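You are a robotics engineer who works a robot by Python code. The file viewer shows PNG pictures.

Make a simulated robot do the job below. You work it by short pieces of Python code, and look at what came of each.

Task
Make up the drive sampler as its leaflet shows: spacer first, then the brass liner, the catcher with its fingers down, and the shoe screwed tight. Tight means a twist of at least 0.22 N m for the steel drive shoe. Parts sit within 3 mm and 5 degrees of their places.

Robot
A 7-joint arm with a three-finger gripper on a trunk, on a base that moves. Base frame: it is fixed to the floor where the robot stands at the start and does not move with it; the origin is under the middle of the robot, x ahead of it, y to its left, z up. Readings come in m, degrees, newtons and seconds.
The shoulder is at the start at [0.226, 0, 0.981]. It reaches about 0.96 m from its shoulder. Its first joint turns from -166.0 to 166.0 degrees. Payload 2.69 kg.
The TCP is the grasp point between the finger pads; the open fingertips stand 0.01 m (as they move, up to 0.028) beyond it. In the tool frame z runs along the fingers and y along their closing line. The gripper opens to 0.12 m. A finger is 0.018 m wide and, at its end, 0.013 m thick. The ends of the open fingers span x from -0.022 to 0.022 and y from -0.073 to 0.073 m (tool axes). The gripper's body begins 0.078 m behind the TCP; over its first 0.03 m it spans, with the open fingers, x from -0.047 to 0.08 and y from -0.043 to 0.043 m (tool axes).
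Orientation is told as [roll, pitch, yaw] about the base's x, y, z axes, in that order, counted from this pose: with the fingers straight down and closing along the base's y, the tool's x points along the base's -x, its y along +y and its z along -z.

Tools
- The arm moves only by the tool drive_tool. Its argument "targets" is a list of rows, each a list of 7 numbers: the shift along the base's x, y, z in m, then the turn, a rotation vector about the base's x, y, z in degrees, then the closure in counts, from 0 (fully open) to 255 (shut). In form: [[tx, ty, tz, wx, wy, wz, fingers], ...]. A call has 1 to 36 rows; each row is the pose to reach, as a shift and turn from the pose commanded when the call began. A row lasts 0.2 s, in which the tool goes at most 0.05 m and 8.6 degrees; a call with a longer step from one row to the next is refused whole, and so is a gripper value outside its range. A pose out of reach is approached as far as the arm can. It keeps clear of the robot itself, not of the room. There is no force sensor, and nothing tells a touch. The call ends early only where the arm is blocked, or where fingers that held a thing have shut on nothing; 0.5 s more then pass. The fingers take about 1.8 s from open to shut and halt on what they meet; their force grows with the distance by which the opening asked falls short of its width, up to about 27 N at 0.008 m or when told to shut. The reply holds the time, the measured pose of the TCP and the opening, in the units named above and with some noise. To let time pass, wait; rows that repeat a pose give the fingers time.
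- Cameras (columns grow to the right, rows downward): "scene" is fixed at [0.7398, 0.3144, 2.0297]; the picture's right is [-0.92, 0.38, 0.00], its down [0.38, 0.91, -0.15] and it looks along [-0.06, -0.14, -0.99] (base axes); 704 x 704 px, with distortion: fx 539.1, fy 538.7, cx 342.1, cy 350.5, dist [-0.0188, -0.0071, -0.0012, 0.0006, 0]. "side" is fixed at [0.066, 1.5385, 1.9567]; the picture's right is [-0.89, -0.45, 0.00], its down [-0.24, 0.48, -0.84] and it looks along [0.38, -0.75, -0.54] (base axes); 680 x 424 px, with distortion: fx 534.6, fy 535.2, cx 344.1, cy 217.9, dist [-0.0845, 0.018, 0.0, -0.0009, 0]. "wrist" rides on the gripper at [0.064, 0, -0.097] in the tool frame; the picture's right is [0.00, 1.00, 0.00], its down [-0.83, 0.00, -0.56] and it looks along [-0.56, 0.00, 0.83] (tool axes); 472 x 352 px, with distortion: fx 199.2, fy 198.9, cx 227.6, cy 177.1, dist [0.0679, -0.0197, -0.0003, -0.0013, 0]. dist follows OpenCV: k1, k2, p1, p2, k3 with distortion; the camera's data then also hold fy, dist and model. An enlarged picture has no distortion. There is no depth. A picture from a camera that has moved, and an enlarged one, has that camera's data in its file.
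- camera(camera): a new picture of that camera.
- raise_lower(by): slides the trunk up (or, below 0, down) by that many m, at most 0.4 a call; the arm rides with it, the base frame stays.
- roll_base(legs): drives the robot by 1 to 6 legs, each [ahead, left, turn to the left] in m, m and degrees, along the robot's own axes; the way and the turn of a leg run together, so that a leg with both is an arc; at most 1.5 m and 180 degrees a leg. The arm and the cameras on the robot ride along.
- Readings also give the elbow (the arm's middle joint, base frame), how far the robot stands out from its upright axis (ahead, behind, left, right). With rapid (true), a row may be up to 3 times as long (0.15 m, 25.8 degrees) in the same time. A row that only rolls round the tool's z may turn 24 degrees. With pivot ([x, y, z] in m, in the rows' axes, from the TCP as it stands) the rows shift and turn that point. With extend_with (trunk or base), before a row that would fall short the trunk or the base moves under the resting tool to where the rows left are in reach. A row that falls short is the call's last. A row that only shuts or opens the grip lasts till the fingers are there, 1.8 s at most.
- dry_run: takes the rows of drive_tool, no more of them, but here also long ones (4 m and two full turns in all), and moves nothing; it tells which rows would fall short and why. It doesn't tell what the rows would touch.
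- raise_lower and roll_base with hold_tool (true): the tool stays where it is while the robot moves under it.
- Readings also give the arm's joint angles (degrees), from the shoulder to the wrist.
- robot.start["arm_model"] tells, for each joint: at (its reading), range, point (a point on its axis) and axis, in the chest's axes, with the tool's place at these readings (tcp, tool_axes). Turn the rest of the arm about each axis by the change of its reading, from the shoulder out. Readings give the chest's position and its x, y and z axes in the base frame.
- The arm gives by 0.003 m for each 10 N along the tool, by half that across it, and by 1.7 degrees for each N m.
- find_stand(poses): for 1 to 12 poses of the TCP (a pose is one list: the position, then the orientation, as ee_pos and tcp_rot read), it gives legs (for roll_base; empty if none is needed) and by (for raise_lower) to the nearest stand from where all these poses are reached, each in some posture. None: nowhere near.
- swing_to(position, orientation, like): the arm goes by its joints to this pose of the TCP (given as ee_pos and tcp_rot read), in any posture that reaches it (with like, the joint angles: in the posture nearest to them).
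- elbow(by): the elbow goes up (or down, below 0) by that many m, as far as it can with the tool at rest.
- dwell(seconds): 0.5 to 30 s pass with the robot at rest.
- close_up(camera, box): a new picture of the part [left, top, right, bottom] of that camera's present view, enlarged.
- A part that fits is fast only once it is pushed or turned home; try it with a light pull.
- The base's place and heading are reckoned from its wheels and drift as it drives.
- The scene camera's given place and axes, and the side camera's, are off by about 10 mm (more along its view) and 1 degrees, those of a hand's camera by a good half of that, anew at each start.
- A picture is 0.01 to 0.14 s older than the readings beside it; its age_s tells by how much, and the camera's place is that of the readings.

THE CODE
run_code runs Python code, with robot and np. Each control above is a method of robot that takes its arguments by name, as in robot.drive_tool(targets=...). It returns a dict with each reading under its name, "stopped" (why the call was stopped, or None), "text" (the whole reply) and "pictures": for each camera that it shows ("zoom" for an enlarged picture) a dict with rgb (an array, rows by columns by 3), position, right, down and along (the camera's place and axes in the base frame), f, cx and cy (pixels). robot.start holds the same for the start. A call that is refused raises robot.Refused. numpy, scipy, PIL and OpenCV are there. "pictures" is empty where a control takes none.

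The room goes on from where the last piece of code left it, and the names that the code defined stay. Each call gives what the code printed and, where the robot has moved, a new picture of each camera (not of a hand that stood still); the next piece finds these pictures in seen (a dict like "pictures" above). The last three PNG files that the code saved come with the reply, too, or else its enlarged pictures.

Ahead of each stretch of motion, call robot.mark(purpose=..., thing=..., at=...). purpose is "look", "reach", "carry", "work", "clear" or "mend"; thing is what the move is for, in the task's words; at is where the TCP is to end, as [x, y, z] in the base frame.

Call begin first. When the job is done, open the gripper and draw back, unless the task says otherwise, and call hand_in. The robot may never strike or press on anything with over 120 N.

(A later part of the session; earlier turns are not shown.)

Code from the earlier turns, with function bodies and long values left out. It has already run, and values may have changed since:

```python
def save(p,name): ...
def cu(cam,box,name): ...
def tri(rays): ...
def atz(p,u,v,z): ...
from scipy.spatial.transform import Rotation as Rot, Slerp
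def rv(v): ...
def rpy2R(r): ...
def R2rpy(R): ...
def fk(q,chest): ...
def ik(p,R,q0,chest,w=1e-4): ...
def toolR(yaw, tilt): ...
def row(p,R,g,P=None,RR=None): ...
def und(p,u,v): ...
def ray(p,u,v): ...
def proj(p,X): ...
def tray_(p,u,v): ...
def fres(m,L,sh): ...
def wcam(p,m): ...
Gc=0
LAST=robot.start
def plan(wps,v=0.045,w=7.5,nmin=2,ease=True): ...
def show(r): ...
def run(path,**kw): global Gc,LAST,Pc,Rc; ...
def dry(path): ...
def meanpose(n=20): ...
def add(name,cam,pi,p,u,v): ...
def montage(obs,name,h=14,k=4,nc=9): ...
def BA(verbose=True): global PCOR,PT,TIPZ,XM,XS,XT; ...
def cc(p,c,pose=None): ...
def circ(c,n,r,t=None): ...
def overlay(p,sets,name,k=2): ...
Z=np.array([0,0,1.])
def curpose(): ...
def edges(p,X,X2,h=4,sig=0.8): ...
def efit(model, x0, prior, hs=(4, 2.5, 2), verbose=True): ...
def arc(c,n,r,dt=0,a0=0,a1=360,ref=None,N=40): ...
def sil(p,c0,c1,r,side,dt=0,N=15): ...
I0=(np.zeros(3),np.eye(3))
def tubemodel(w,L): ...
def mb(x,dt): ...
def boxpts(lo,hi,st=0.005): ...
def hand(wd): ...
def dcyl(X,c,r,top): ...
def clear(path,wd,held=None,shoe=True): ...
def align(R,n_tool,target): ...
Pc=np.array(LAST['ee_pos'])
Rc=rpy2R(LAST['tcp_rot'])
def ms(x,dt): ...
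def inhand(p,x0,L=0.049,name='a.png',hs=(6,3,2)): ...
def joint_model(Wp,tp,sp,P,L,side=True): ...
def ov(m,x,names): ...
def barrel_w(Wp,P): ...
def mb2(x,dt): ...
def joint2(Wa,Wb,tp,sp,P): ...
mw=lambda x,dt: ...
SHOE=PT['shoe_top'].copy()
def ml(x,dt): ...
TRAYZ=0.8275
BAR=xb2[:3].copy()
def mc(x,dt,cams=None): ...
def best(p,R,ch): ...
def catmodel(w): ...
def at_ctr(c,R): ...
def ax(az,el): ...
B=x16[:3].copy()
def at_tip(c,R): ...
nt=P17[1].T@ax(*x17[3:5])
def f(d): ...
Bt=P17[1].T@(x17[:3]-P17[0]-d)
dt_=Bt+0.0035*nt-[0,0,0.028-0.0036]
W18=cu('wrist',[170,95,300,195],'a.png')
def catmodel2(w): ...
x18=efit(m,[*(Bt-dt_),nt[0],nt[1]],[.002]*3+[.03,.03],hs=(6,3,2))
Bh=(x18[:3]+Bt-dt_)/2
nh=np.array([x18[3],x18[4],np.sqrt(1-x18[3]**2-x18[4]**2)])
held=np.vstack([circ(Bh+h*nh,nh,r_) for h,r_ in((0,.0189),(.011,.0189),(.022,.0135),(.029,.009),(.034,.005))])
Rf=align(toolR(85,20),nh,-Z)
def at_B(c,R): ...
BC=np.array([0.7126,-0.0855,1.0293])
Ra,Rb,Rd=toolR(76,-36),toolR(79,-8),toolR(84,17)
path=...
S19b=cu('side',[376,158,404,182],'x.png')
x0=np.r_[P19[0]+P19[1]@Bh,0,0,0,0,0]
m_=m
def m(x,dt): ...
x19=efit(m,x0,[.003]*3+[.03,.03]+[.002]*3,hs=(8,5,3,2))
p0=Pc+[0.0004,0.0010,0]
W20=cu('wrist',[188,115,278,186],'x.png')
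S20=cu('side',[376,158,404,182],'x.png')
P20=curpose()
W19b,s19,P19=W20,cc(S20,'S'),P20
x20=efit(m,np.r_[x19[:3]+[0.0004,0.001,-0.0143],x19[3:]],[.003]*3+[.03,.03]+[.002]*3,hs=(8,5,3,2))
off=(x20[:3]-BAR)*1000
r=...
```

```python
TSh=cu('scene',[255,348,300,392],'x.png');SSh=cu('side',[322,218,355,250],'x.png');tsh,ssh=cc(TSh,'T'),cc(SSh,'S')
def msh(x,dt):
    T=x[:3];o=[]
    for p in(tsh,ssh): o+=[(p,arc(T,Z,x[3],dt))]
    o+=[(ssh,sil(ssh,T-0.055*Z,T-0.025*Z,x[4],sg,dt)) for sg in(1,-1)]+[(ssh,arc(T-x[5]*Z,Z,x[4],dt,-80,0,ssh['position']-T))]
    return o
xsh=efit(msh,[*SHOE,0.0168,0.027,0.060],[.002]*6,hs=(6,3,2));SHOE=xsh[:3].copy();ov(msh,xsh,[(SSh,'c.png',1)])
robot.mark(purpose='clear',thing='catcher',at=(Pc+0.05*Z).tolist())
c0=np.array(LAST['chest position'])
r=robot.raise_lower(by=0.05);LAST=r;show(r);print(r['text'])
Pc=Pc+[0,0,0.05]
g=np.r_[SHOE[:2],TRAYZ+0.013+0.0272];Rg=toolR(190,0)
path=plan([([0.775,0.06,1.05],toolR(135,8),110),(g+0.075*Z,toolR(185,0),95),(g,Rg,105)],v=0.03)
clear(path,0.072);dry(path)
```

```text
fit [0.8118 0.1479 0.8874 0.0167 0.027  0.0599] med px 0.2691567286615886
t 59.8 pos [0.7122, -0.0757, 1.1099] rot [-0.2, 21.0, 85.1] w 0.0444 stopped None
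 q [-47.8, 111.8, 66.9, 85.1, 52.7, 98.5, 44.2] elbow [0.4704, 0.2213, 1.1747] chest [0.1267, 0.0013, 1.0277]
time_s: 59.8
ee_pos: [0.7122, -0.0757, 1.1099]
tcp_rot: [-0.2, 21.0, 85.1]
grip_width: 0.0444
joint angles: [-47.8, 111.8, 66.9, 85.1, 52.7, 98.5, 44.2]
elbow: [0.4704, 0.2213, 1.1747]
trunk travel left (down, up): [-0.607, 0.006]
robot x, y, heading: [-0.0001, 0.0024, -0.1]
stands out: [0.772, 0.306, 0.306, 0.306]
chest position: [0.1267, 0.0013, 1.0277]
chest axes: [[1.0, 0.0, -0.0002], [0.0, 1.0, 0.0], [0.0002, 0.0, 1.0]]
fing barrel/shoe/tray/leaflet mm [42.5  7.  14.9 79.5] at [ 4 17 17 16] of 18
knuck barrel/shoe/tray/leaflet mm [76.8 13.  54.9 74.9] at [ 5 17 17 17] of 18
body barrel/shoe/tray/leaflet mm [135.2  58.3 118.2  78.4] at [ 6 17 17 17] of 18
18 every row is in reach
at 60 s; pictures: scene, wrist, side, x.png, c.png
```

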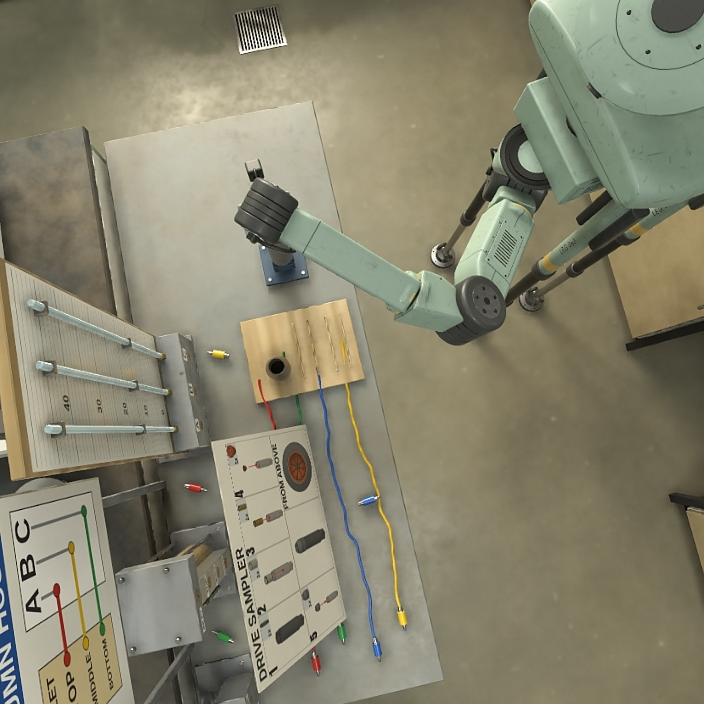

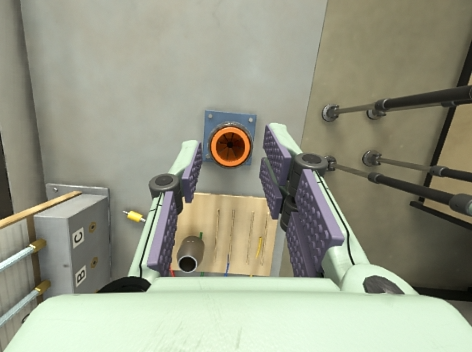

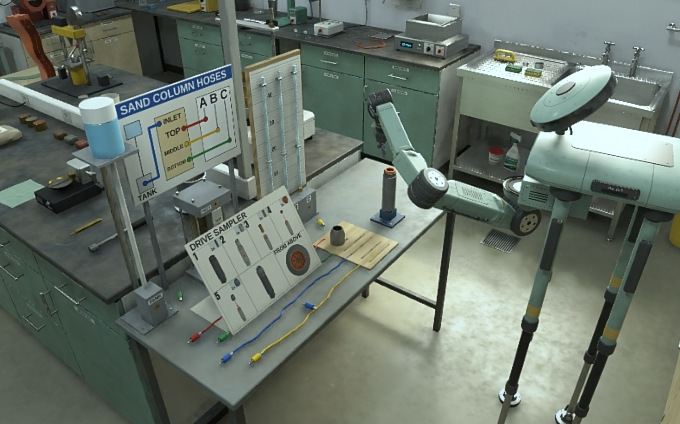

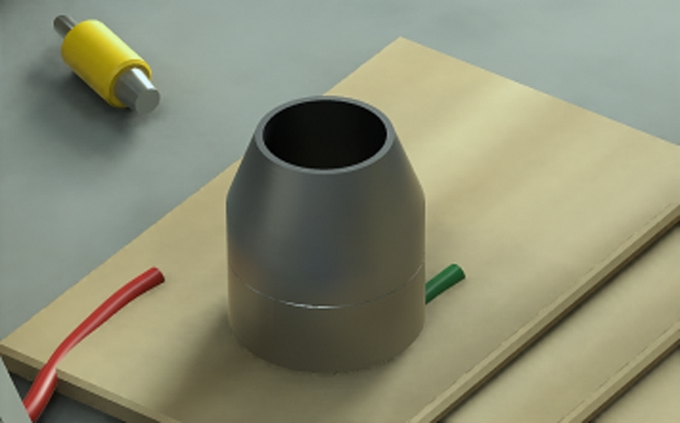

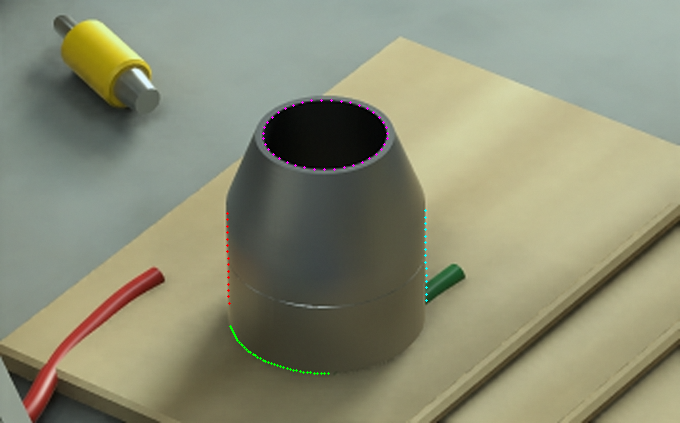

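```python
robot.mark(purpose='reach',thing='steel drive shoe',at=g.tolist())
r=run(path)
W22=cu('wrist',[155,105,315,225],'a.png');S22=cu('side',[376,158,404,182],'b.png');T22=cu('scene',[255,210,295,250],'c.png')
def shoemodel(w):
    def m(x,dt):
        T=x[:3];n=np.array([x[3],x[4],1]);n/=np.linalg.norm(n);ref=w['position']-T
        return [(w,arc(T,n,0.0167,dt)),(w,arc(T,n,0.019,dt,100,260,ref)),(w,arc(T+0.0596*n,n,0.027,dt,-55,55,ref))]
    return m
m=shoemodel(cc(W22,'W',I0));x22=efit(m,[*(Rg.T@(SHOE-g)),0,0],[.003]*3+[.001,.001],hs=(8,5,3,2));ov(m,x22,[(W22,'a.png',2)]);print(Rg.T@(SHOE-g))
t22,s22=cc(T22,'T'),cc(S22,'S')
def mcat(x,dt):
    n=np.array([x[3],x[4],1]);return [(t22,arc(x[:3],n,0.01455,dt)),(s22,arc(x[:3],n,0.01455,dt))]
xk=efit(mcat,[*(BAR+0.005*Z),0,0],[.003]*3+[.05,.05],hs=(6,3,2));print('catcher',(xk[:3]-BAR)*1000,np.degrees(xk[3:]))
```

```text
t 63.8 pos [0.8101, 0.1478, 0.8678] rot [-0.1, -0.1, -170.3] w 0.0708 stopped None
 q [-52.4, 105.4, 98.5, 76.7, 73.0, 85.6, -32.3] elbow [0.4662, 0.2553, 1.1206] chest [0.1258, -0.0007, 1.0299]
 err mm [-1.6585 -0.0966  0.1   ] deg [ 0.08  0.12 -0.3 ]
fit [-0.0008  0.0001 -0.0187  0.0085  0.0005] med px 0.23802423358289831
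[ 0.      0.     -0.0197]
fit [ 0.7128 -0.0854  1.0354  0.0022 -0.0045] med px 0.24322325120604726
catcher [ 0.2056 -0.3007  5.9334] [ 0.1272 -0.2557]
at 64 s; pictures: scene, wrist, side, b.png, c.png, a.png
```

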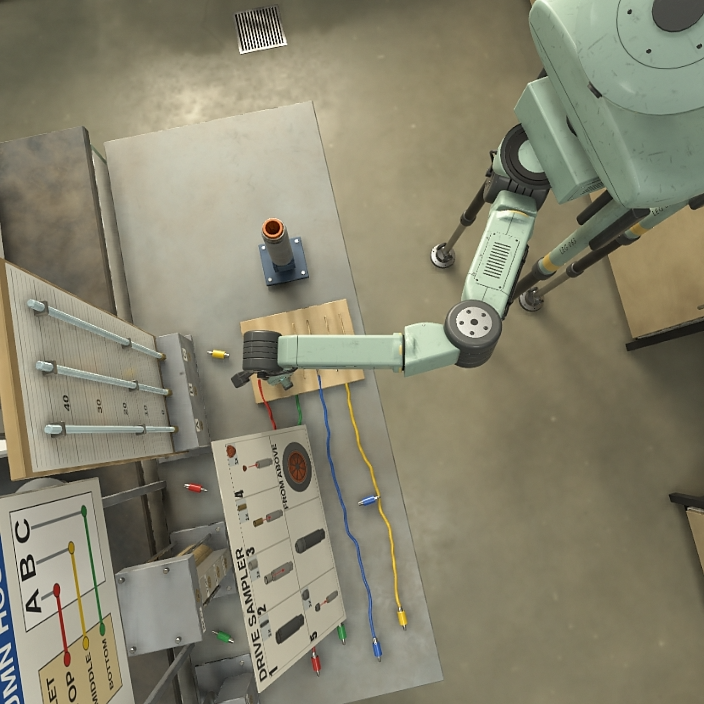

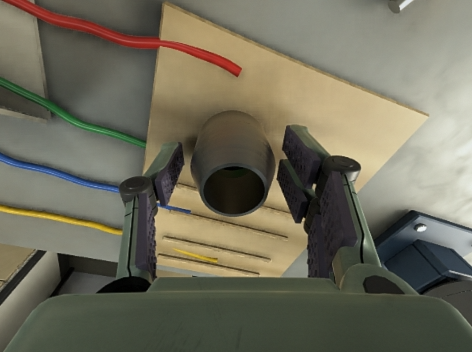

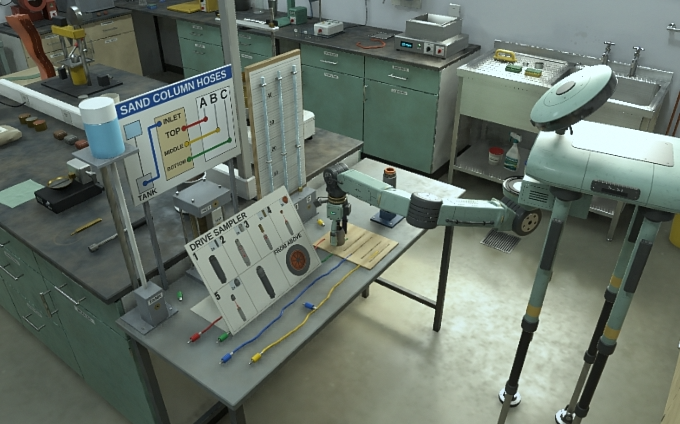

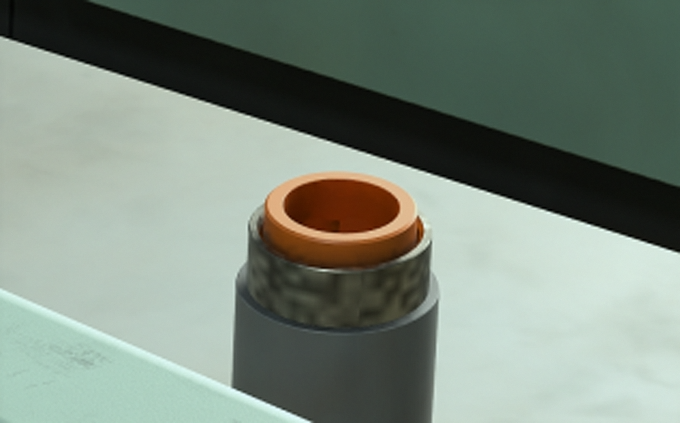

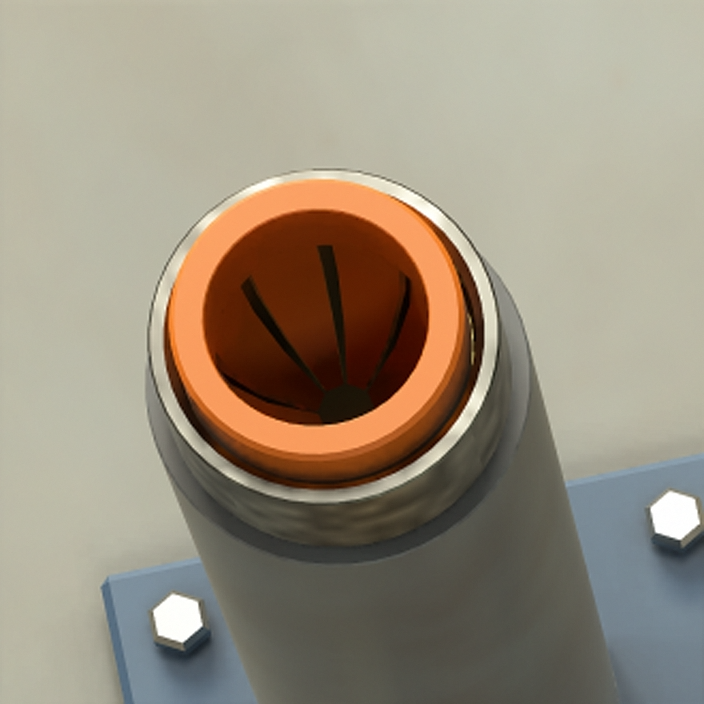

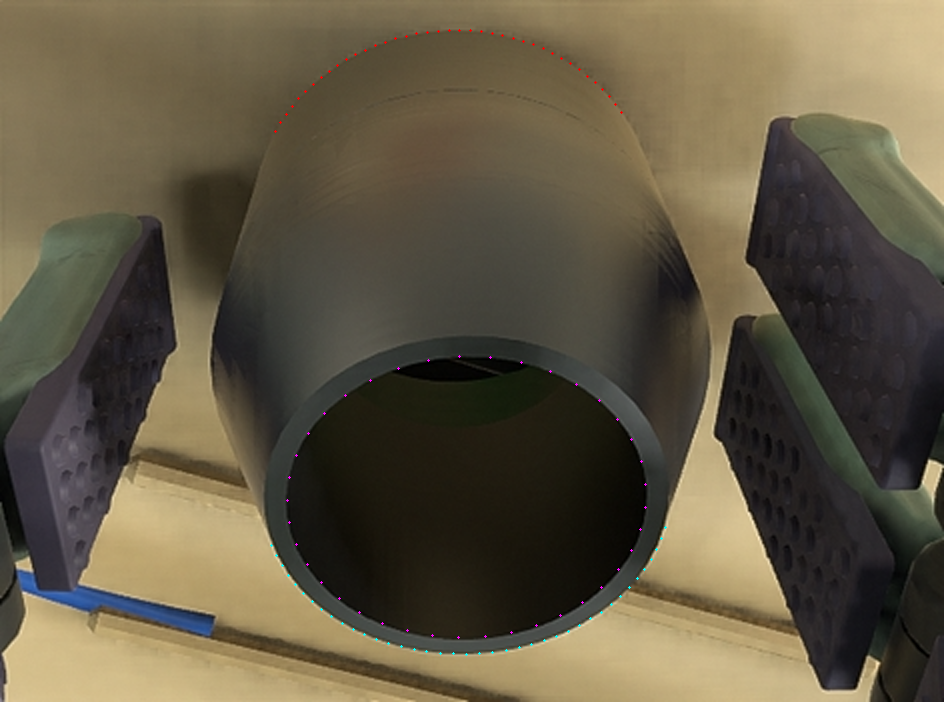

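```python
r=run([(Pc,Rc,255)])
W23=cu('wrist',[155,105,315,225],'a.png');m=shoemodel(cc(W23,'W',I0));x23=efit(m,x22,[.003]*3+[.001,.001],hs=(6,3,2))
held=np.vstack([circ([0,0,z_],Z,r_) for z_,r_ in((0.0405,.027),(0.0,.027),(-0.019,.019))])
YS=288;Rf=toolR(YS,0);pf=BAR+[0.0003,-0.0002,0.0402+0.012]
path=plan([(g+0.04*Z,toolR(192,0),255),([0.77,0.06,1.03],toolR(235,0),255),([0.722,-0.05,1.096],toolR(278,0),255),(pf,Rf,255)],v=0.026,w=7)
clear(path,0.054,held,shoe=False)
if 0.05<r['grip_width']<0.056 and dry(path):
    robot.mark(purpose='carry',thing='steel drive shoe',at=(pf-0.016*Z).tolist())
    r=run(path);print(r['text'])
    W24=cu('wrist',[155,85,315,225],'a.png');S24=cu('side',[368,145,412,190],'b.png');T24=cu('scene',[245,195,305,255],'c.png')
```

```text
t 64.8 pos [0.8102, 0.1478, 0.8683] rot [0.0, 0.3, -170.2] w 0.0532 stopped None
 q [-52.6, 105.5, 98.4, 77.0, 73.1, 85.4, -32.5] elbow [0.4615, 0.2563, 1.1192] chest [0.1259, -0.0006, 1.0299]
 err mm [-1.5585 -0.0966  0.6   ] deg [ 0.05 -0.3  -0.2 ]
fit [-0.001   0.0002 -0.0181  0.006   0.0009] med px 0.2384306505040497
fing barrel/shoe/tray/leaflet mm [  25.6 1000.    19.8   88.1] at [17  0  0  0] of 18
knuck barrel/shoe/tray/leaflet mm [  65.4 1000.    59.8   83.4] at [17  0  0  0] of 18
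body barrel/shoe/tray/leaflet mm [ 119.4 1000.   124.7   71.3] at [8 0 0 3] of 18
held barrel/shoe/tray/leaflet mm [  12.3 1000.     6.2  101.8] at [17  0  0  0] of 18
18 every row is in reach
t 68.7 pos [0.7136, -0.0859, 1.0818] rot [0.0, 0.0, -72.2] w 0.0532 stopped None
 q [-40.4, 119.7, 76.2, 86.7, 60.3, 103.7, -161.3] elbow [0.4841, 0.1741, 1.2169] chest [0.126, -0.0007, 1.0294]
 err mm [ 0.6864 -0.6404  0.1314] deg [ 0.   0.  -0.2]
time_s: 68.7
ee_pos: [0.7136, -0.0859, 1.0818]
tcp_rot: [0.0, 0.0, -72.2]
grip_width: 0.0532
joint angles: [-40.4, 119.7, 76.2, 86.7, 60.3, 103.7, -161.3]
elbow: [0.4841, 0.1741, 1.2169]
joints allow a turn about the tool's z of: [330.0, -10.0]
trunk travel left (down, up): [-0.607, 0.006]
robot x, y, heading: [-0.0001, 0.0024, -0.1]
stands out: [0.764, 0.306, 0.306, 0.306]
chest position: [0.126, -0.0007, 1.0294]
chest axes: [[1.0, 0.0, -0.0003], [0.0, 1.0, 0.0], [0.0003, 0.0, 1.0]]
at 69 s; pictures: scene, wrist, side, a.png, b.png, c.png
```

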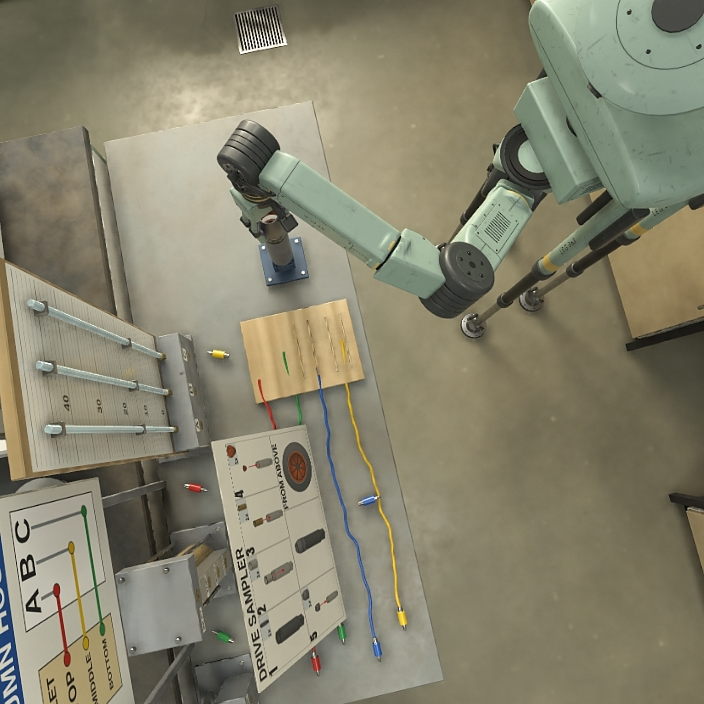

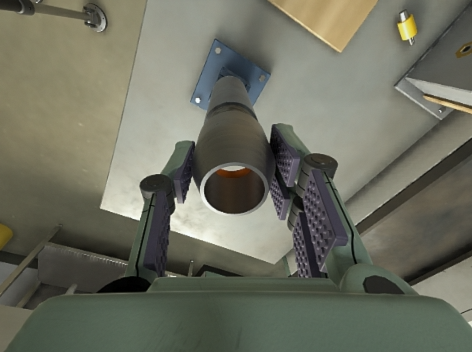

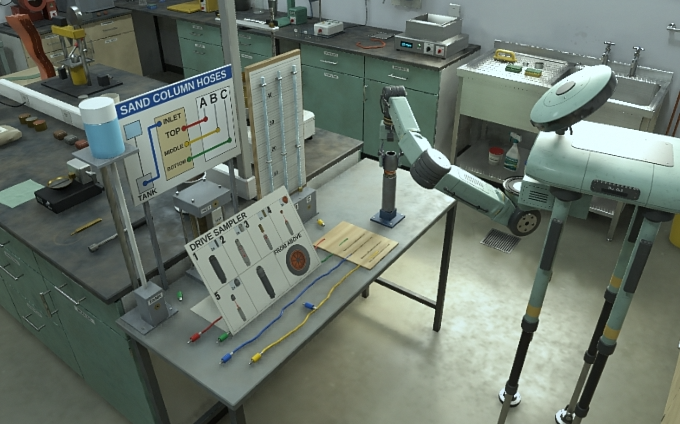

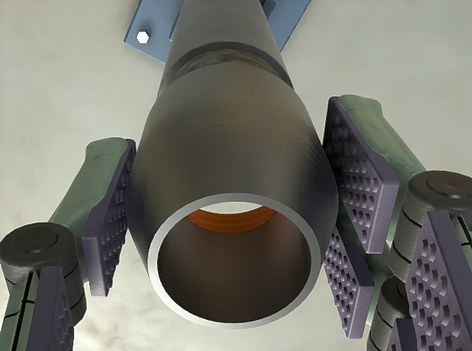

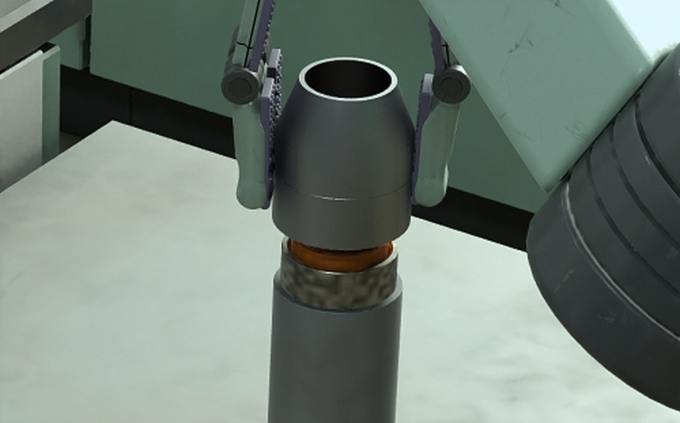

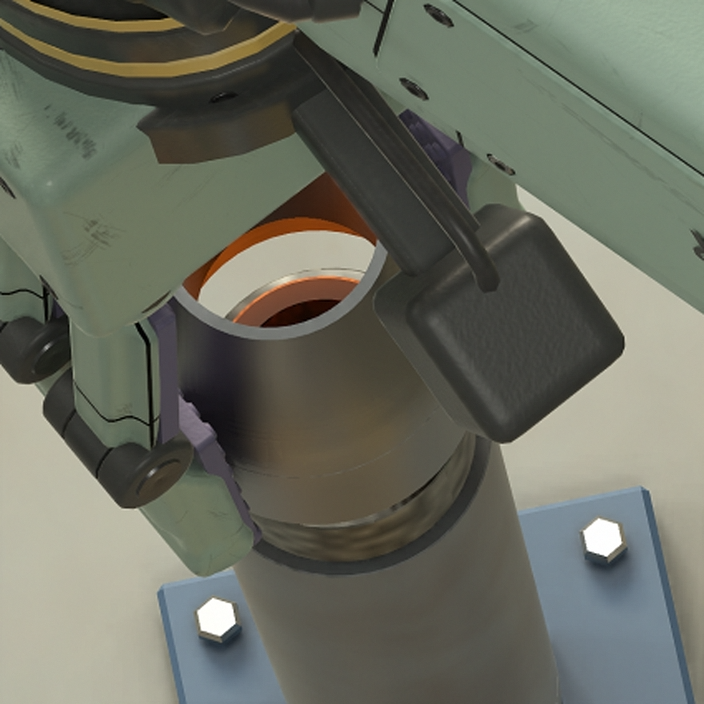

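```python
P24=curpose();t24,s24=cc(T24,'T'),cc(S24,'S')
def m(x,dt):
    c=x[:3];n=np.array([x[3],x[4],1]);n/=np.linalg.norm(n);T=c+x[5]*n;rt=t24['position']-c;rs=s24['position']-c
    return [(s24,arc(T,n,0.0167,dt)),(s24,arc(c+0.0003*n,n,0.027,dt,-85,85,rs)),(t24,arc(T,n,0.0167,dt,-65,65,rt)),(t24,arc(T,n,0.019,dt,-65,65,rt)),(t24,arc(c+0.0003*n,n,0.027,dt,-40,40,rt))]
x24=efit(m,[*(BAR+[0.001,-0.001,0.012]),0,0,0.06],[.003]*3+[.01,.01,.0005],hs=(8,5,3,2));print('offset',(x24[:3]-BAR)*1000,np.degrees(x24[3:5]))
ov(m,x24,[(S24,'a.png',2),(T24,'b.png',1)])
m=shoemodel(cc(W24,'W',I0));efit(m,x23,[.003]*3+[.001,.001],hs=(4,3,2))
```

```text
pose [ 0.7147 -0.0859  1.0818] [  0.0435   0.0384 -72.0361] sd [0. 0. 0.] [0. 0. 0.]
fit [ 0.7132 -0.0861  1.0411 -0.0044  0.0009  0.0602] med px 0.5000008347328256
offset [ 0.6115 -1.0101 11.5925] [-0.2505  0.0512]
fit [-0.001   0.0002 -0.0181  0.0048  0.0009] med px 0.2378157687383086
at 69 s; pictures: a.png, b.png
```

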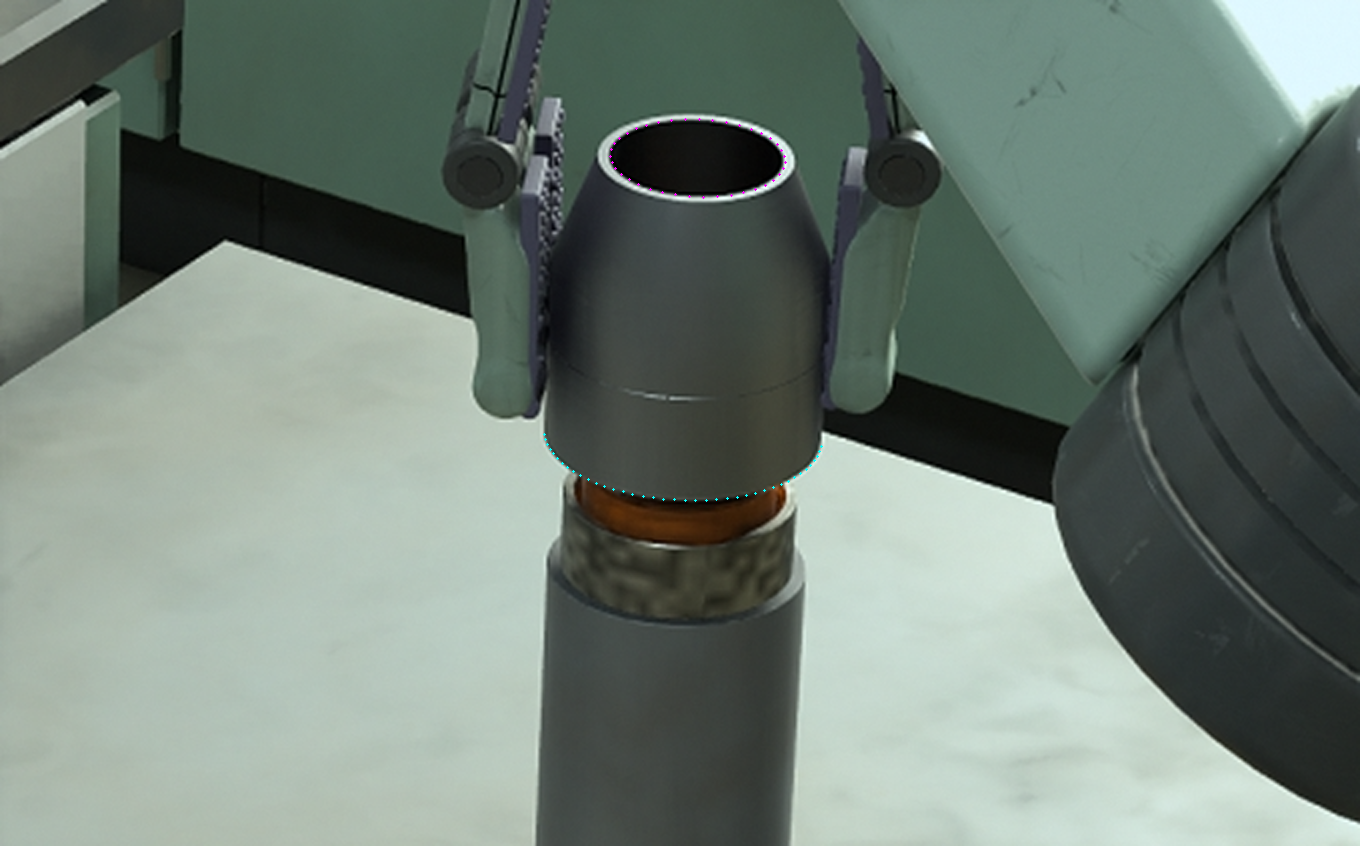

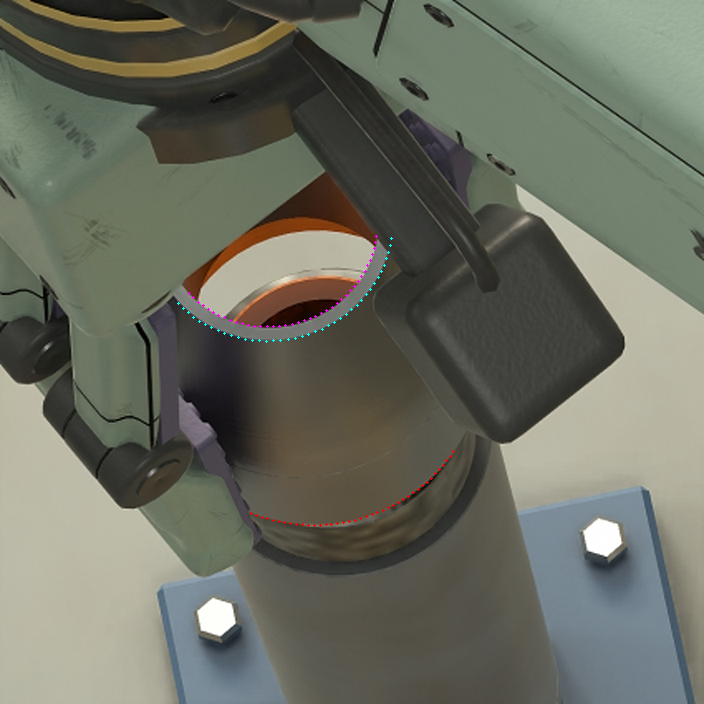

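```python
def shoe_h(h0,name='a.png',hs=(10,6,3,2)):
    S=cu('side',[370,152,410,188],name);s=cc(S,'S');rt=np.array(s['right']);rt[2]=0
    def m(x,dt):
        c=BAR+x[0]*Z+x[1]*rt;rs=s['position']-c
        return [(s,arc(c+0.0602*Z,Z,0.0167,dt)),(s,arc(c+0.0003*Z,Z,0.027,dt,-85,85,rs))]
    x=efit(m,[h0,0],[.005,.002],hs=hs,verbose=False);ov(m,x,[(S,name,1)]);return x
def shoe_in(name='b.png'):
    W=cu('wrist',[155,85,315,235],name);m=shoemodel(cc(W,'W',I0));x=efit(m,x23,[.003]*3+[.001,.001],hs=(10,5,3,2),verbose=False);return x
ZREF=Pc[2]-0.0116   # commanded TCP height with the shoe's bottom at the rim
p0=Pc+[-0.00055,0.0008,0]
r=run([(p0-dz*Z,Rc,255) for dz in (0.002,0.005,0.008,0.0105,0.0125,0.0145,0.016)])
for i in range(5):
    hc=Pc[2]-ZREF;h=shoe_h(hc);print('cmd',round(hc*1000,1),'seen',h*1000,'inhand',shoe_in()[:3]*1000)
    if h[0]-hc>0.0011 or r['stopped'] or hc<-0.0135: break
    r=run([(Pc-dz*Z,Rc,255) for dz in (0.0015,0.003)])
```

```text
t 70.4 pos [0.713, -0.0841, 1.067] rot [0.0, 0.2, -71.9] w 0.0532 stopped None
 q [-41.1, 118.8, 77.0, 88.7, 60.8, 102.2, -162.2] elbow [0.4844, 0.1782, 1.2092] chest [0.1259, -0.0008, 1.0294]
 err mm [0.6364 0.3596 1.3314] deg [0.19 0.06 0.1 ]
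cmd -4.4 seen [-3.74   -0.4106] inhand [ -2.9606   0.733  -13.9766]
t 71.1 pos [0.7129, -0.0842, 1.0669] rot [0.0, 0.1, -71.9] w 0.0532 stopped None
 q [-41.1, 118.8, 77.0, 88.7, 60.8, 102.1, -162.2] elbow [0.4844, 0.1782, 1.2092] chest [0.1255, -0.0008, 1.0296]
 err mm [0.5364 0.2596 4.2314] deg [0.1  0.03 0.1 ]
cmd -7.4 seen [-3.703  -0.2365] inhand [ -3.0401   0.7376 -14.0448]
at 71 s; pictures: scene, wrist, side, a.png, b.png
```

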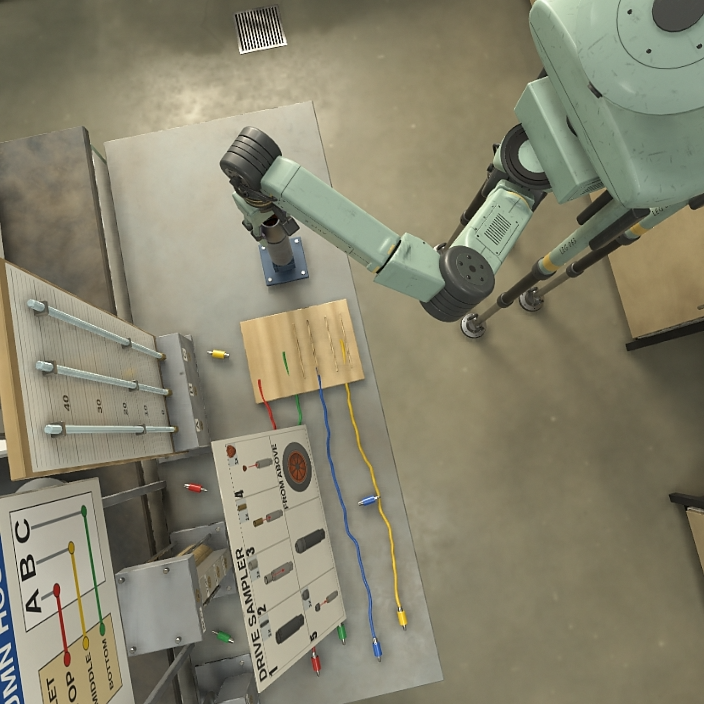

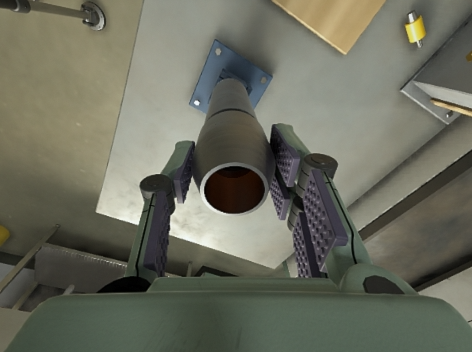

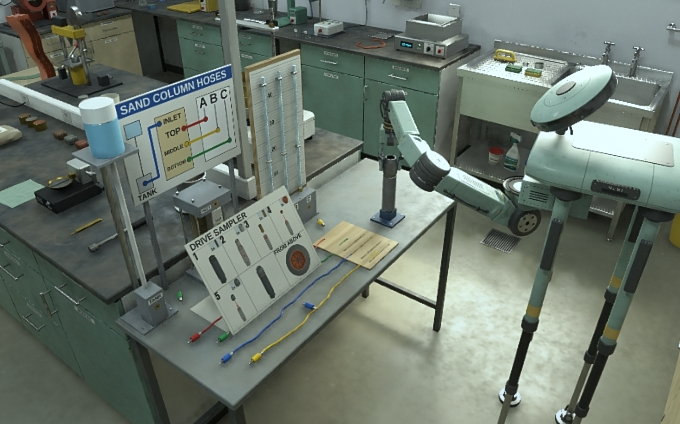

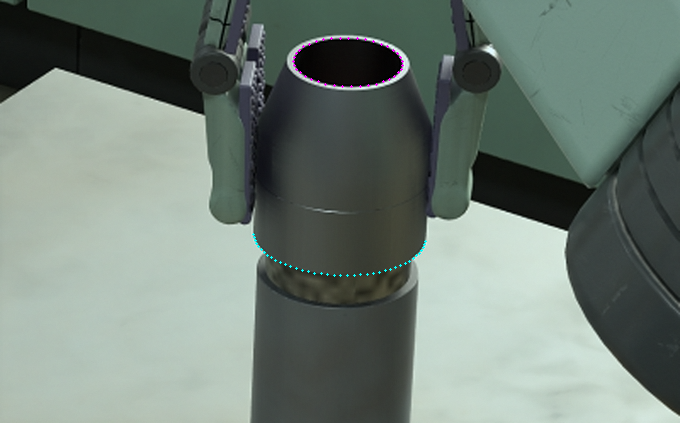

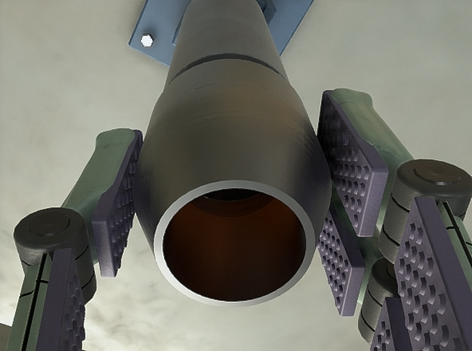

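```python
def roll(deg,dz=0,step=20,g=None):
    global Pc,Rc,Gc,LAST
    g=Gc if g is None else g
    n=int(np.ceil(abs(deg)/step))+1;sp=np.ones(n);sp[0]=sp[-1]=0.5;u=np.cumsum(sp)/sp.sum()
    r=robot.drive_tool(targets=[[0,0,float(dz*a),0,0,float(deg*a),g] for a in u]);LAST=r
    Pc=Pc+dz*Z;Rc=rv([0,0,deg])@Rc;Gc=g;show(r)
    print(' err mm',(np.array(r['ee_pos'])-Pc)*1000,'deg',np.degrees(Rot.from_matrix(rpy2R(r['tcp_rot'])@Rc.T).as_rotvec()).round(2))
    if r['stopped']: print(r['text'])
    return r
def shoe_in(name='b.png'):
    W=cu('wrist',[155,85,315,235],name);m=shoemodel(cc(W,'W',I0));x=efit(m,x23,[.003]*3+[.001,.001],hs=(3,2,2),verbose=False);return x
robot.mark(purpose='work',thing='steel drive shoe',at=[float(Pc[0]),float(Pc[1]),float(ZREF-0.0158)])
r=roll(-180)
h=shoe_h(-0.006);print('cmd',(Pc[2]-ZREF)*1000,'seen',h*1000,'inhand',shoe_in()[:3]*1000)
```

```text
t 73.5 pos [0.7114, -0.085, 1.0659] rot [-0.1, 0.3, 107.7] w 0.0532 stopped None
 q [-38.7, 110.2, 69.2, 89.2, 68.7, 109.4, 14.4] elbow [0.505, 0.1814, 1.1679] chest [0.1257, -0.0007, 1.0303]
 err mm [-0.9636 -0.5404  3.2314] deg [-0.25 -0.19 -0.3 ]
cmd -7.399999999999851 seen [-5.254  -0.0259] inhand [ -0.5607   0.1811 -18.4078]
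at 74 s; pictures: scene, wrist, side, a.png, b.png
```

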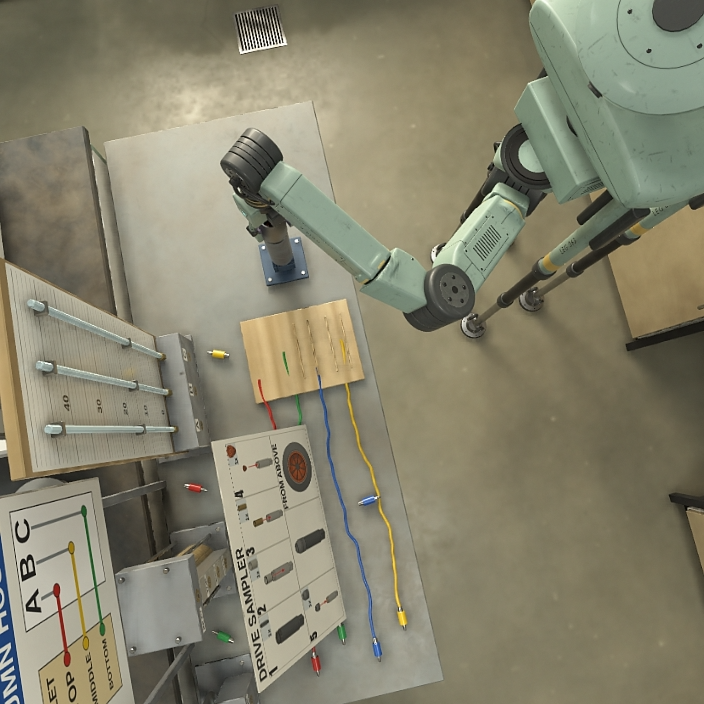

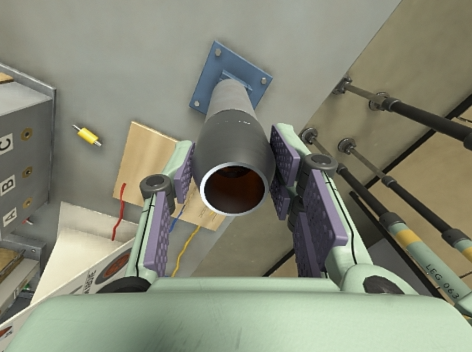

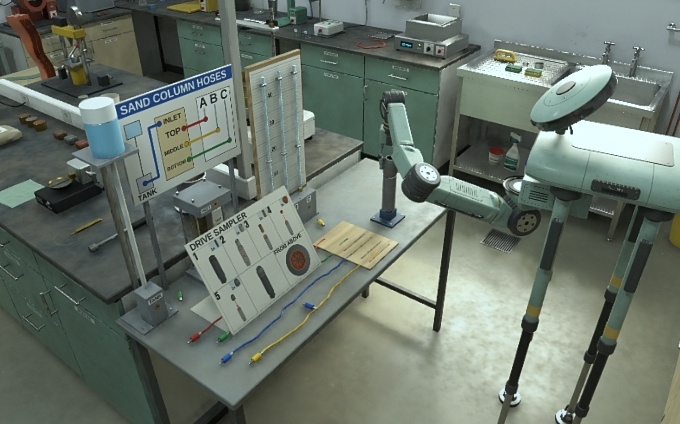

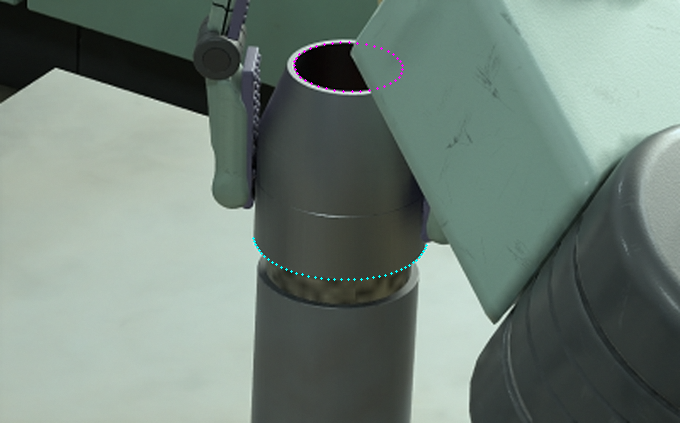

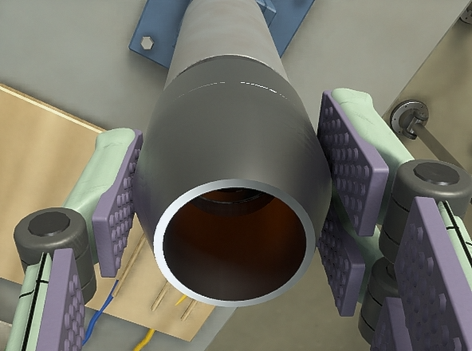

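```python
try: r=roll(-145,-0.0008,step=21)
except robot.Refused as e:
    print(e); r=roll(-145,0,step=21)
h=shoe_h(-0.0065);print('cmd',(Pc[2]-ZREF)*1000,'seen',h*1000,'inhand',shoe_in()[:3]*1000)
```

```text
t 75.5 pos [0.7121, -0.0843, 1.0638] rot [0.0, -0.1, -37.2] w 0.0532 stopped None
 q [-38.3, 109.6, 68.7, 89.3, 69.4, 110.3, 158.7] elbow [0.5067, 0.1819, 1.1612] chest [0.1258, -0.0008, 1.0298]
 err mm [-0.2636  0.1596  1.9314] deg [-0.06 -0.08 -0.2 ]
cmd -8.199999999999763 seen [-6.5452  0.3754] inhand [ -0.9678   0.1734 -17.948 ]
at 75 s; pictures: scene, wrist, side, a.png, b.png
```

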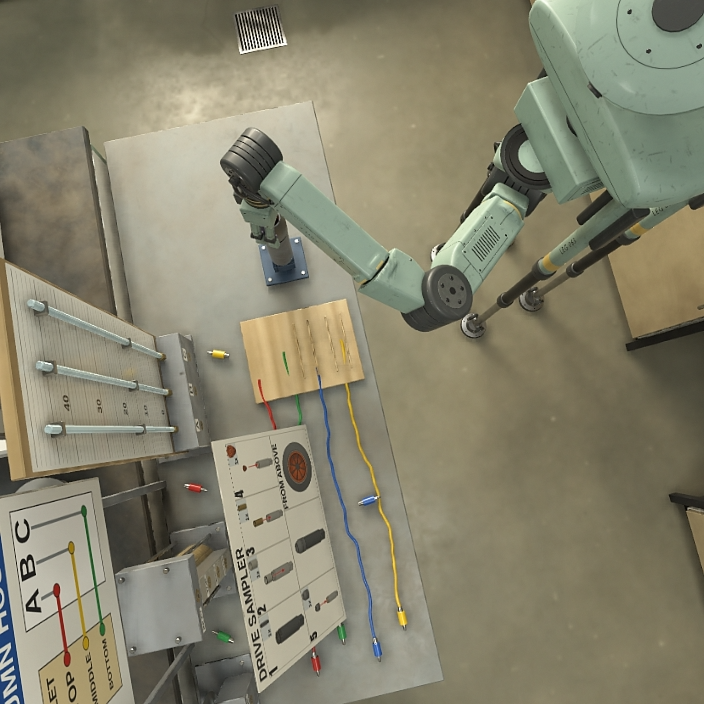

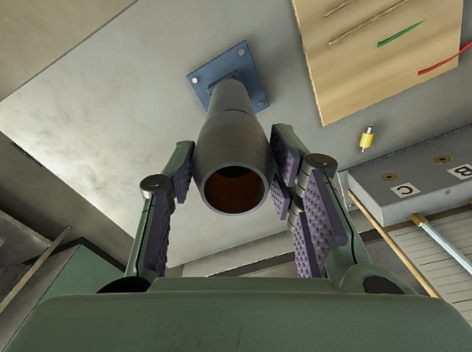

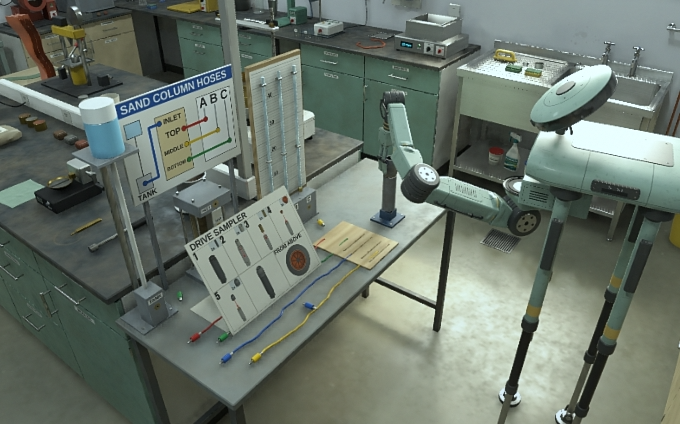

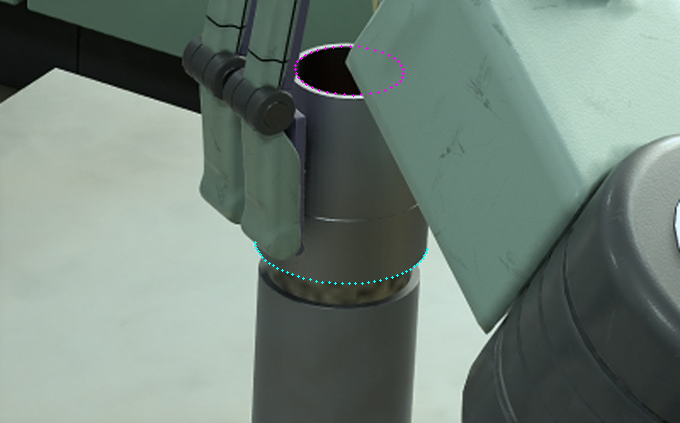

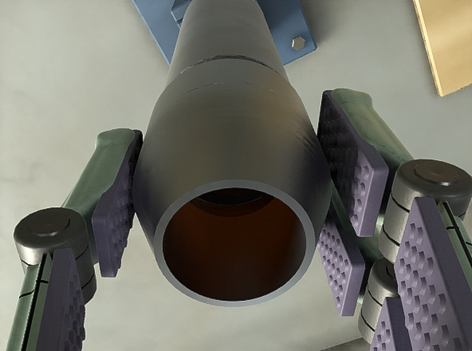

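```python
PITCH=0.003175
def stroke(back,fwd,step=22):
    global Pc,Rc,Gc,LAST
    def prof(deg):
        n=int(np.ceil(abs(deg)/step))+1;sp=np.ones(n);sp[0]=sp[-1]=0.5;return np.cumsum(sp)/sp.sum()
    dz=-PITCH*fwd/360
    rows=[[0,0,0,0,0,0,118]]+[[0,0,0,0,0,float(back*a),118] for a in prof(back)]+[[0,0,0,0,0,back,255]]+[[0,0,float(dz*a),0,0,float(back-fwd*a),255] for a in prof(fwd)]
    r=robot.drive_tool(targets=rows);LAST=r
    Pc=Pc+dz*Z;Rc=rv([0,0,back-fwd])@Rc;Gc=255;show(r)
    print(' err mm',(np.array(r['ee_pos'])-Pc)*1000,'deg',np.degrees(Rot.from_matrix(rpy2R(r['tcp_rot'])@Rc.T).as_rotvec()).round(2))
    if r['stopped']: print(r['text'])
    return r
hh=h[0]
for i in range(2):
    r=stroke(318,320)
    h=shoe_h(hh-0.0028,hs=(6,3,2));print('seen',h*1000,'inhand',shoe_in()[:3]*1000)
    if r['stopped'] or abs(h[0]-hh+0.0028)>0.0007: break
    hh=h[0]
```

```text
t 83.8 pos [0.7113, -0.0834, 1.0597] rot [0.1, 0.3, -39.1] w 0.0532 stopped None
 q [-38.0, 108.3, 68.0, 89.6, 70.5, 111.2, 160.2] elbow [0.5145, 0.1799, 1.1542] chest [0.1256, -0.0007, 1.0298]
 err mm [-1.0636  1.0596  0.6537] deg [ 0.27  0.17 -0.1 ]
seen [-9.0397 -0.1065] inhand [ -1.1469   0.6945 -17.2404]
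t 92.1 pos [0.7125, -0.0855, 1.0563] rot [0.1, 0.2, -41.1] w 0.0528 stopped None
 q [-38.7, 109.6, 69.5, 90.0, 69.3, 109.4, 162.6] elbow [0.5088, 0.1835, 1.1594] chest [0.1259, -0.0006, 1.0294]
 err mm [ 0.1364 -1.0404  0.0759] deg [ 0.21  0.09 -0.1 ]
seen [-11.701   -0.1653] inhand [ -0.7543   0.6006 -18.1649]
at 92 s; pictures: scene, wrist, side, a.png, b.png
```

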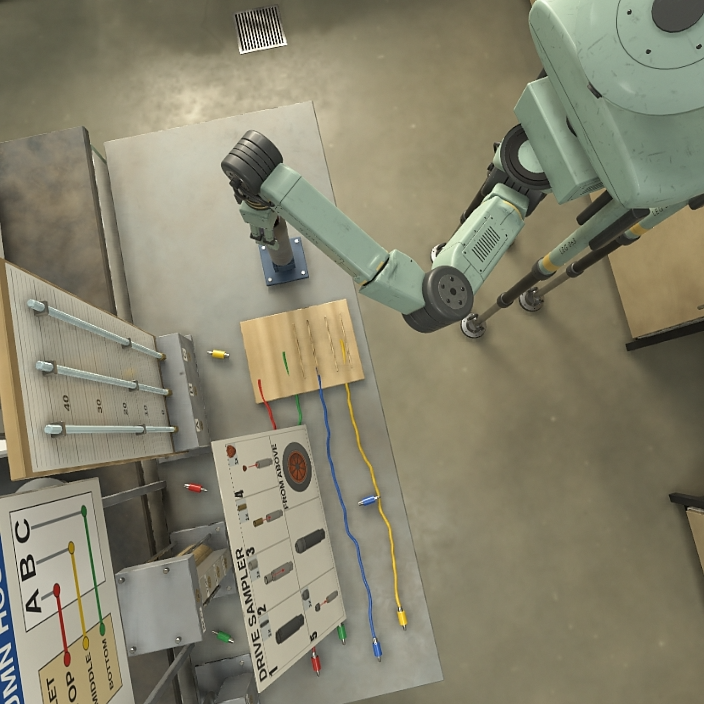

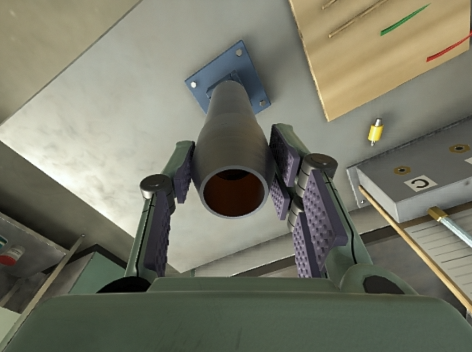

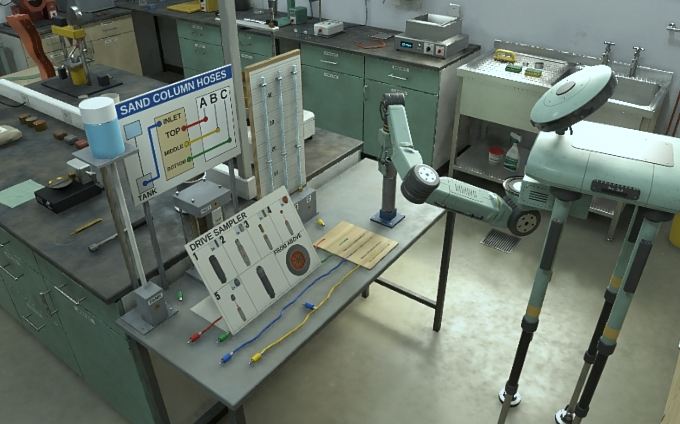

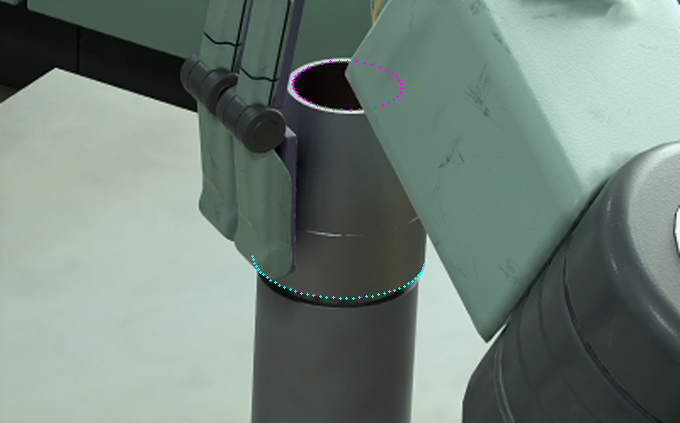

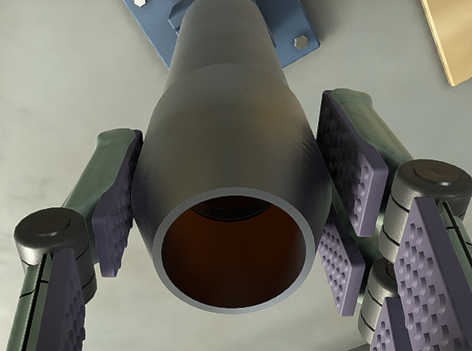

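```python
PITCH=0.003
r=stroke(322,320)
h=shoe_h(-0.0143,hs=(5,3,2));print('seen',h*1000)
cu('side',[378,168,402,186],'b.png');cu('scene',[255,210,295,250],'c.png')
```

```text
t 100.3 pos [0.7122, -0.0849, 1.0535] rot [0.3, -0.1, -39.3] w 0.0529 stopped None
 q [-38.0, 107.1, 67.7, 90.8, 71.7, 111.1, 159.6] elbow [0.5126, 0.1868, 1.1501] chest [0.1256, -0.0006, 1.0312]
 err mm [-0.1636 -0.4404 -0.0574] deg [ 0.17 -0.27 -0.3 ]
seen [-14.5156   0.3722]
at 100 s; pictures: scene, wrist, side, a.png, b.png, c.png
```

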